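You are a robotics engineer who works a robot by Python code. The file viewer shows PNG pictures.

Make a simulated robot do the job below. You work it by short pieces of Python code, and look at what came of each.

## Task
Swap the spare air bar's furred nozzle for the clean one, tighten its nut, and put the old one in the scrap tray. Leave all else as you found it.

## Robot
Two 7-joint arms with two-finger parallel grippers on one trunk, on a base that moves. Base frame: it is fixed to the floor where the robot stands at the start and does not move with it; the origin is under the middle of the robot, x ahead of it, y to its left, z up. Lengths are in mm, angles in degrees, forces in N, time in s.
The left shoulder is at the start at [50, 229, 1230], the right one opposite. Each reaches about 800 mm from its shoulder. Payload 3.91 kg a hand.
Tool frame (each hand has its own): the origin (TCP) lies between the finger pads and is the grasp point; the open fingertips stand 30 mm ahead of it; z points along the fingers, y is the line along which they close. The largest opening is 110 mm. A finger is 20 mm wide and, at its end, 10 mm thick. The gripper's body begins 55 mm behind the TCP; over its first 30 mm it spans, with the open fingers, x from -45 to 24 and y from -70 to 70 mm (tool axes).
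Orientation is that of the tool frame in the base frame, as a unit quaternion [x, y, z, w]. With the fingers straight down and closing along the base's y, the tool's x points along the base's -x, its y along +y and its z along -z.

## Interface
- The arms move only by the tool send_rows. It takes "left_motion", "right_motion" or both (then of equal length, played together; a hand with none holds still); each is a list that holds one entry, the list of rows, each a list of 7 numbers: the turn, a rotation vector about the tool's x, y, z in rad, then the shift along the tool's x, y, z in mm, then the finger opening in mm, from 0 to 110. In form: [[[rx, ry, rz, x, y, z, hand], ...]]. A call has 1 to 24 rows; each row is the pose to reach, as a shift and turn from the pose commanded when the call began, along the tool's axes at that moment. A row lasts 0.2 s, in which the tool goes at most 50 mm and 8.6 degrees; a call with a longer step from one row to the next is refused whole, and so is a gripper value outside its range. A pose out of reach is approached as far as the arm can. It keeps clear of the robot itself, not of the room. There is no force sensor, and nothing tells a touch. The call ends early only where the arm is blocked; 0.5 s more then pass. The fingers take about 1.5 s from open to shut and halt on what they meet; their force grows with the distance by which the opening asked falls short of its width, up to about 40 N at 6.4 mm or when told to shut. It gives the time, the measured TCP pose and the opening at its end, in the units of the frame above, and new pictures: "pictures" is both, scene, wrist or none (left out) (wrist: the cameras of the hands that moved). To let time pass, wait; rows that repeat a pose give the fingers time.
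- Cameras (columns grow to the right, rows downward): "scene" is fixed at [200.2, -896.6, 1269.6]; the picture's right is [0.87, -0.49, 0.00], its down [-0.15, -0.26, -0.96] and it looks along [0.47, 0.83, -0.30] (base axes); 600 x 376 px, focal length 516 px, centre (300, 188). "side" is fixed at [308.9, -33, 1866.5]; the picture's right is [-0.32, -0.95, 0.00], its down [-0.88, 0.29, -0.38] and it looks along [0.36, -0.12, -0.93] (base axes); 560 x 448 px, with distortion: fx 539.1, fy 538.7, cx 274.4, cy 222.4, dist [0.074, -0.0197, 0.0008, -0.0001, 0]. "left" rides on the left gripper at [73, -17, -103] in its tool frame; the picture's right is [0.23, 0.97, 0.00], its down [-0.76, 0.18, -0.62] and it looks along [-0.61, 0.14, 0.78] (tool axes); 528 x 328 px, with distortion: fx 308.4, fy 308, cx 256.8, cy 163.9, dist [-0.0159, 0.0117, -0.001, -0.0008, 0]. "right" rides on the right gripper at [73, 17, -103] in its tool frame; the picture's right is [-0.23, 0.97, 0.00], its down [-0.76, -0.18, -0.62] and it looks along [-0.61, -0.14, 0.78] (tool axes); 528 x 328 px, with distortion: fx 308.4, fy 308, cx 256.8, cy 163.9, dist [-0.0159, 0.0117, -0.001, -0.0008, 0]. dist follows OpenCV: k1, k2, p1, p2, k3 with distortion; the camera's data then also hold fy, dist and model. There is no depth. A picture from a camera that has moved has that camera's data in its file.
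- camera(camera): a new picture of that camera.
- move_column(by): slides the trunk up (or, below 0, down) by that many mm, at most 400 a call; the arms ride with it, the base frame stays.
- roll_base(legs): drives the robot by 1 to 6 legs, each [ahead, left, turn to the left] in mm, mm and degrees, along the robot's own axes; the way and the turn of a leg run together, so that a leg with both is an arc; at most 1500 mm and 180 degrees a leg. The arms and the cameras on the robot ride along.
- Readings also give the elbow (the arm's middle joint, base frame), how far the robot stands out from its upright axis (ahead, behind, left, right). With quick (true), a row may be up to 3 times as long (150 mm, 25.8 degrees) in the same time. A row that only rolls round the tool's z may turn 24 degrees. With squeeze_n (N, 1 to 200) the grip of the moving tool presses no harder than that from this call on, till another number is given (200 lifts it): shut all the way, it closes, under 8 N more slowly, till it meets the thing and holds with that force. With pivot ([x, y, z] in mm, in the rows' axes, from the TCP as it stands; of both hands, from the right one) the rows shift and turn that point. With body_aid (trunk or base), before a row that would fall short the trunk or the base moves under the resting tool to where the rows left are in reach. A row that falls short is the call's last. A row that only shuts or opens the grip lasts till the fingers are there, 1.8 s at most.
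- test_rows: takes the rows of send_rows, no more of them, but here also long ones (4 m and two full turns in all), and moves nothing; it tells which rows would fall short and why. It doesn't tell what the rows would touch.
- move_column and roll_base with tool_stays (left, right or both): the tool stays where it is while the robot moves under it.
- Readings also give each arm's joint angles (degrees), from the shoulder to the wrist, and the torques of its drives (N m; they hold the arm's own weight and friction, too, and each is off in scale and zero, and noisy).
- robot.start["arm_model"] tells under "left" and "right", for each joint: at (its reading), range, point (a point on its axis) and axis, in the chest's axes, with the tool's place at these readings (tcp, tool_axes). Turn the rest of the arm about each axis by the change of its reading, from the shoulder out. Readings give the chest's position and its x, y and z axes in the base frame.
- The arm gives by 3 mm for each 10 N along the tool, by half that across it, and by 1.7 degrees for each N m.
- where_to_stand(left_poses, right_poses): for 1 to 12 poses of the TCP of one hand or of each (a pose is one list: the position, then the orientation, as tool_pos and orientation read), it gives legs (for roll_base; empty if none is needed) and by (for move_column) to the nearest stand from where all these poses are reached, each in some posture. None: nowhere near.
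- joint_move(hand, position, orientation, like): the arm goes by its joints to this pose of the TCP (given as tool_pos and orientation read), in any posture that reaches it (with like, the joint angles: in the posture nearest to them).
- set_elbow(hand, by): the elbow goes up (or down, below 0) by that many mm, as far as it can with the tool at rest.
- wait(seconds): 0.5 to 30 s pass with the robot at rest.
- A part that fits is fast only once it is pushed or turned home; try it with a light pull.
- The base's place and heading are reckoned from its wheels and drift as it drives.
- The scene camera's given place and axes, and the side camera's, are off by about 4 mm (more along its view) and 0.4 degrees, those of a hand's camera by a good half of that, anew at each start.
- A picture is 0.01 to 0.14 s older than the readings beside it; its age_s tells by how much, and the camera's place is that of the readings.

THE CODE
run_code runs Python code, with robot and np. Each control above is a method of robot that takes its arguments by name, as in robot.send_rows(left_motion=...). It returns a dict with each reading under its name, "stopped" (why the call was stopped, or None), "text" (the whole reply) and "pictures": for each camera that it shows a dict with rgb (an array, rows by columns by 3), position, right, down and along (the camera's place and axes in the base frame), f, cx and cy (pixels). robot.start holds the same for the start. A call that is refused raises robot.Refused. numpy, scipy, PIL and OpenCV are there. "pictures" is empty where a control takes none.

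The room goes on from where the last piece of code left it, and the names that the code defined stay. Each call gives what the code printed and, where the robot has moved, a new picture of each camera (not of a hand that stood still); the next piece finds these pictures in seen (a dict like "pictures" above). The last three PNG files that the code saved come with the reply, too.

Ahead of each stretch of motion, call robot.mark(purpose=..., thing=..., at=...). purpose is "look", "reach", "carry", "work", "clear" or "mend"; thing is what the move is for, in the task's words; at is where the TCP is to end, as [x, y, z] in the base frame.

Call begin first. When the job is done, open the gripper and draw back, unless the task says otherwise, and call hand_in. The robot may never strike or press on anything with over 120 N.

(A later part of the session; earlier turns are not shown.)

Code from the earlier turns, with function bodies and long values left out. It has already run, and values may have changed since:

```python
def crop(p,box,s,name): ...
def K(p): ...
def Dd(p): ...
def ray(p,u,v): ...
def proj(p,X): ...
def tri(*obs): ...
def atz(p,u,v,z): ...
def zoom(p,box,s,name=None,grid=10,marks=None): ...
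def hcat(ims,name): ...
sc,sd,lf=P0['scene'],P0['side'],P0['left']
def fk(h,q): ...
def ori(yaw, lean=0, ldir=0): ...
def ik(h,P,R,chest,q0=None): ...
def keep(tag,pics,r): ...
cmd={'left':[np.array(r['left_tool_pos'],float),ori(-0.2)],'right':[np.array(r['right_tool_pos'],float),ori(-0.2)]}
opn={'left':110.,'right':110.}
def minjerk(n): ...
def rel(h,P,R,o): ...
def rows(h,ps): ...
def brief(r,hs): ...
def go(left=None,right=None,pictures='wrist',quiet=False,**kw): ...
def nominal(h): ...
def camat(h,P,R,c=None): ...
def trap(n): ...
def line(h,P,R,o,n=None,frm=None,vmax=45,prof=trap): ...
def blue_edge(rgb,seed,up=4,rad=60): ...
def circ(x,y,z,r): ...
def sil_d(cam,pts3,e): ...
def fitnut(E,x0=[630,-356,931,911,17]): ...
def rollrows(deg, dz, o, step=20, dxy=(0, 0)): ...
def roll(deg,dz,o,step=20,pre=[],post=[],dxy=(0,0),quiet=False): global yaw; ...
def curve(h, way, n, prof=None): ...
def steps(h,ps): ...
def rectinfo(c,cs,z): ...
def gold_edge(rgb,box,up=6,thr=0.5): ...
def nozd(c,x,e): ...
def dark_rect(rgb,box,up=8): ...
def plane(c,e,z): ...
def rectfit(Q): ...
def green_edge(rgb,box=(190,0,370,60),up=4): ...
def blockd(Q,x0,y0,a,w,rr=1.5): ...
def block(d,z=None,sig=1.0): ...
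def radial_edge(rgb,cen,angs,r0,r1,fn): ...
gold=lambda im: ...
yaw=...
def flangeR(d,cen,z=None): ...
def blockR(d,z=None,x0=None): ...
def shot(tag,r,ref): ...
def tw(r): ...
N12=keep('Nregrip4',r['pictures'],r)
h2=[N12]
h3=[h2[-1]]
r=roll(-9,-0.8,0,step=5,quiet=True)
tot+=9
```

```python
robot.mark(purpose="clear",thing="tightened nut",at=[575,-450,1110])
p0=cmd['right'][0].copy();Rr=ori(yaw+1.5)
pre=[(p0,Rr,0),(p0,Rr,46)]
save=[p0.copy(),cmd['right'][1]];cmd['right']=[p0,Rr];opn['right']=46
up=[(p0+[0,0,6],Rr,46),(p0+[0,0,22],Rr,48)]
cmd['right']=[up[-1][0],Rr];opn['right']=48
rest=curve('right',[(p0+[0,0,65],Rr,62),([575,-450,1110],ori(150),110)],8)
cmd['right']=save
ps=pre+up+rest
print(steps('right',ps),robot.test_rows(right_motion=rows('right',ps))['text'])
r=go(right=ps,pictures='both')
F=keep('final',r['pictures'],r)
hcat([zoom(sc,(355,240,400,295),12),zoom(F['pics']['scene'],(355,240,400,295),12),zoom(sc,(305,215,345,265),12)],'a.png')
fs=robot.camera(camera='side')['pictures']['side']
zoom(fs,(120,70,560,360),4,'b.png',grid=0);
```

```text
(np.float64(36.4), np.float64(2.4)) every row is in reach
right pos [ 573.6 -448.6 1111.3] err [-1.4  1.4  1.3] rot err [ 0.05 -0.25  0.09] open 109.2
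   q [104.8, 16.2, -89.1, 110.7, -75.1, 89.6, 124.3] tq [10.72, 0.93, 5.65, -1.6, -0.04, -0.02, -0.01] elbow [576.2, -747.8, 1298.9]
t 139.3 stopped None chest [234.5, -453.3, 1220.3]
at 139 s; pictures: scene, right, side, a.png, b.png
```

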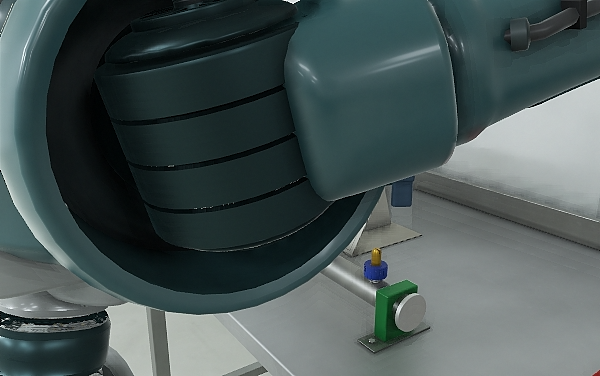

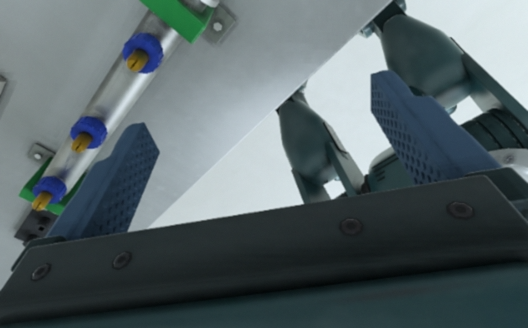

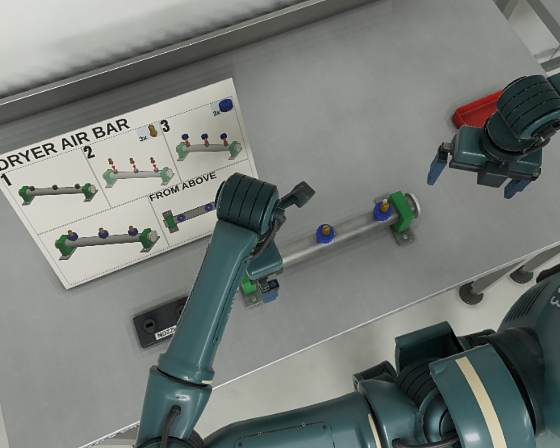

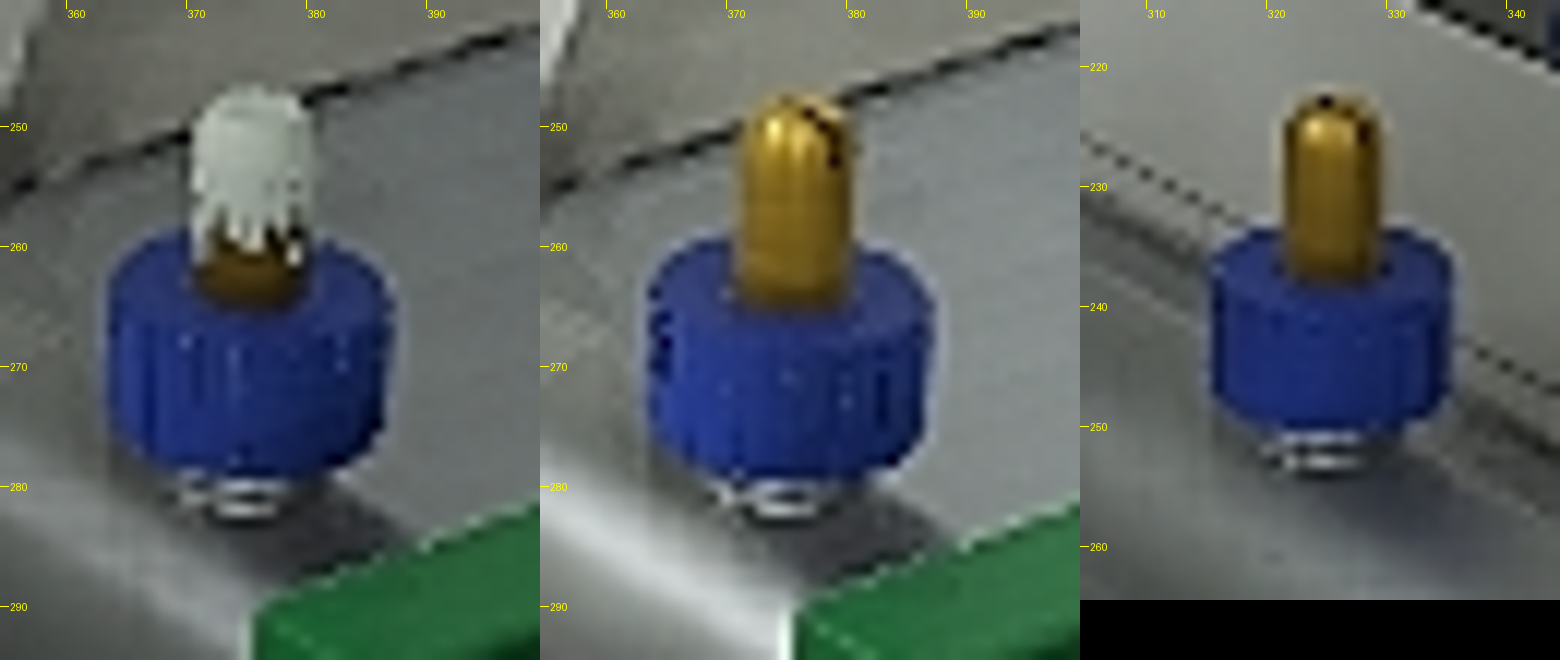

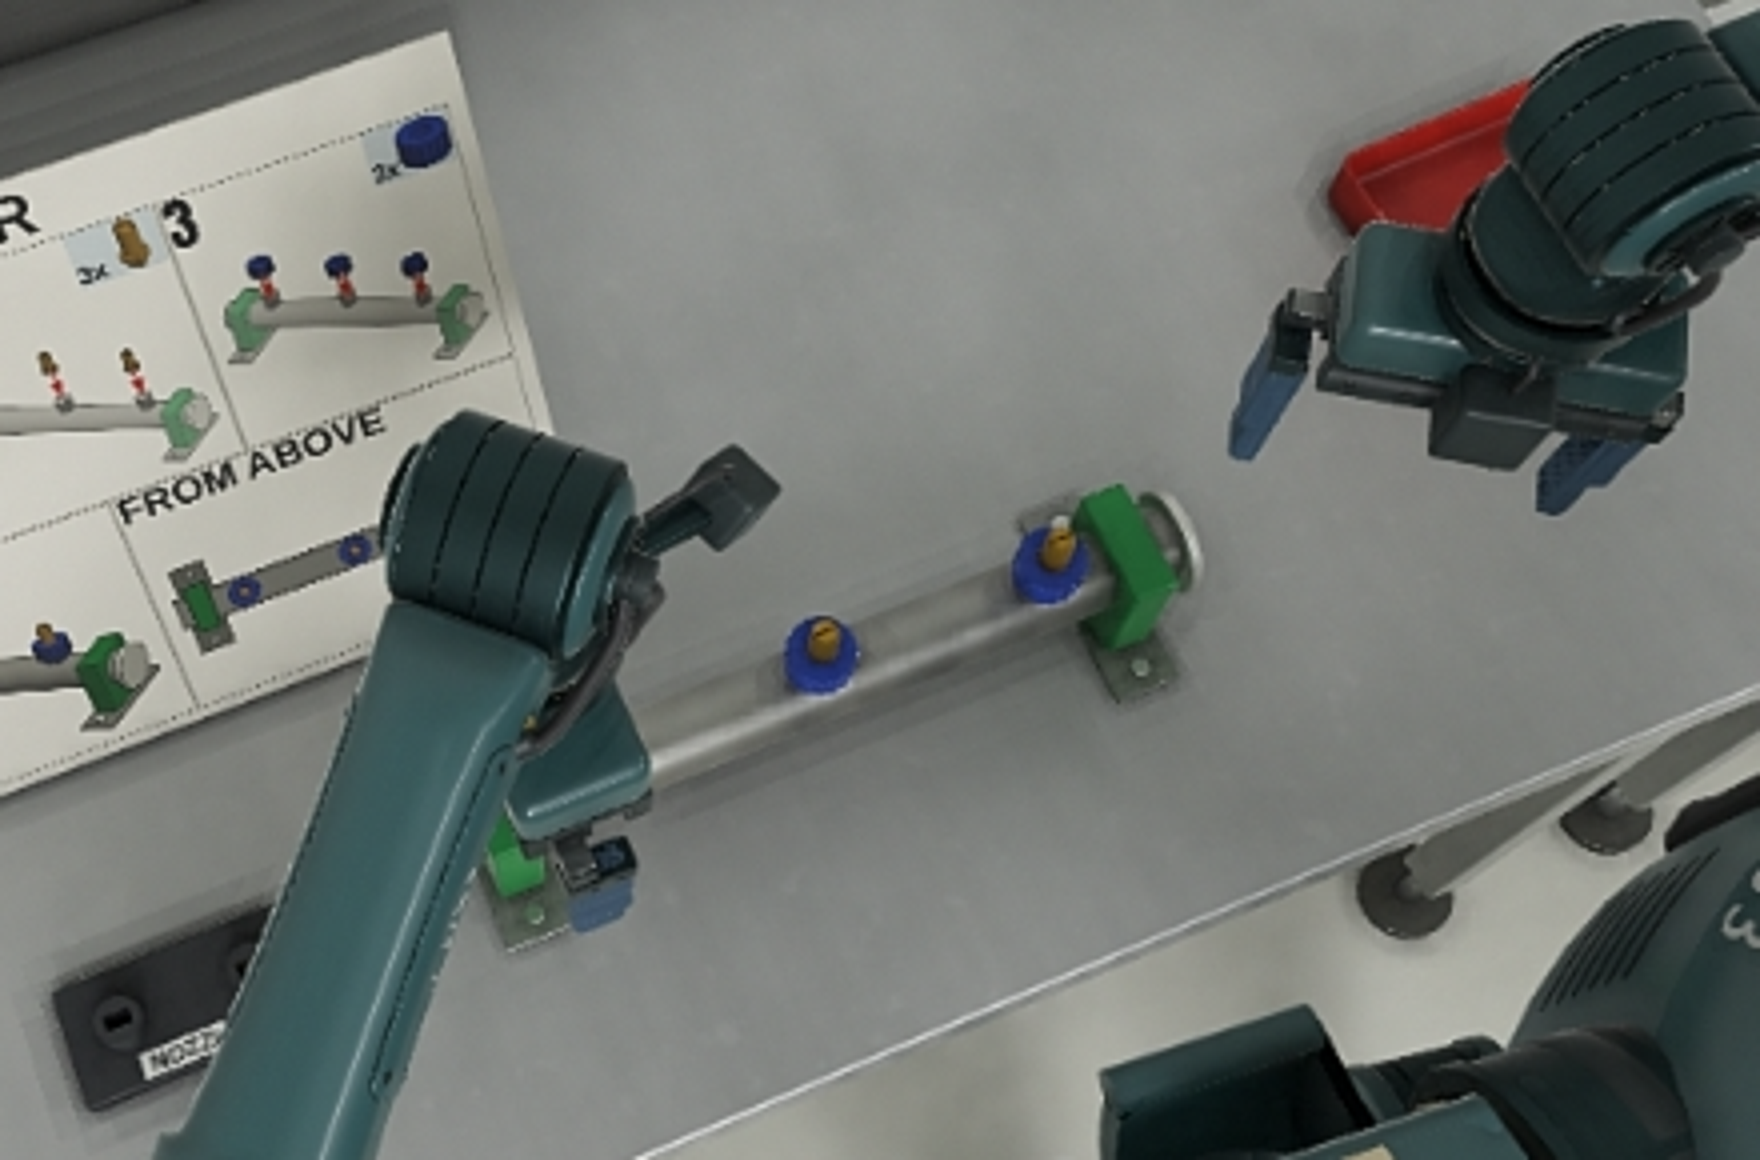

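Request:
hand_in()

```text
Handed in.
```

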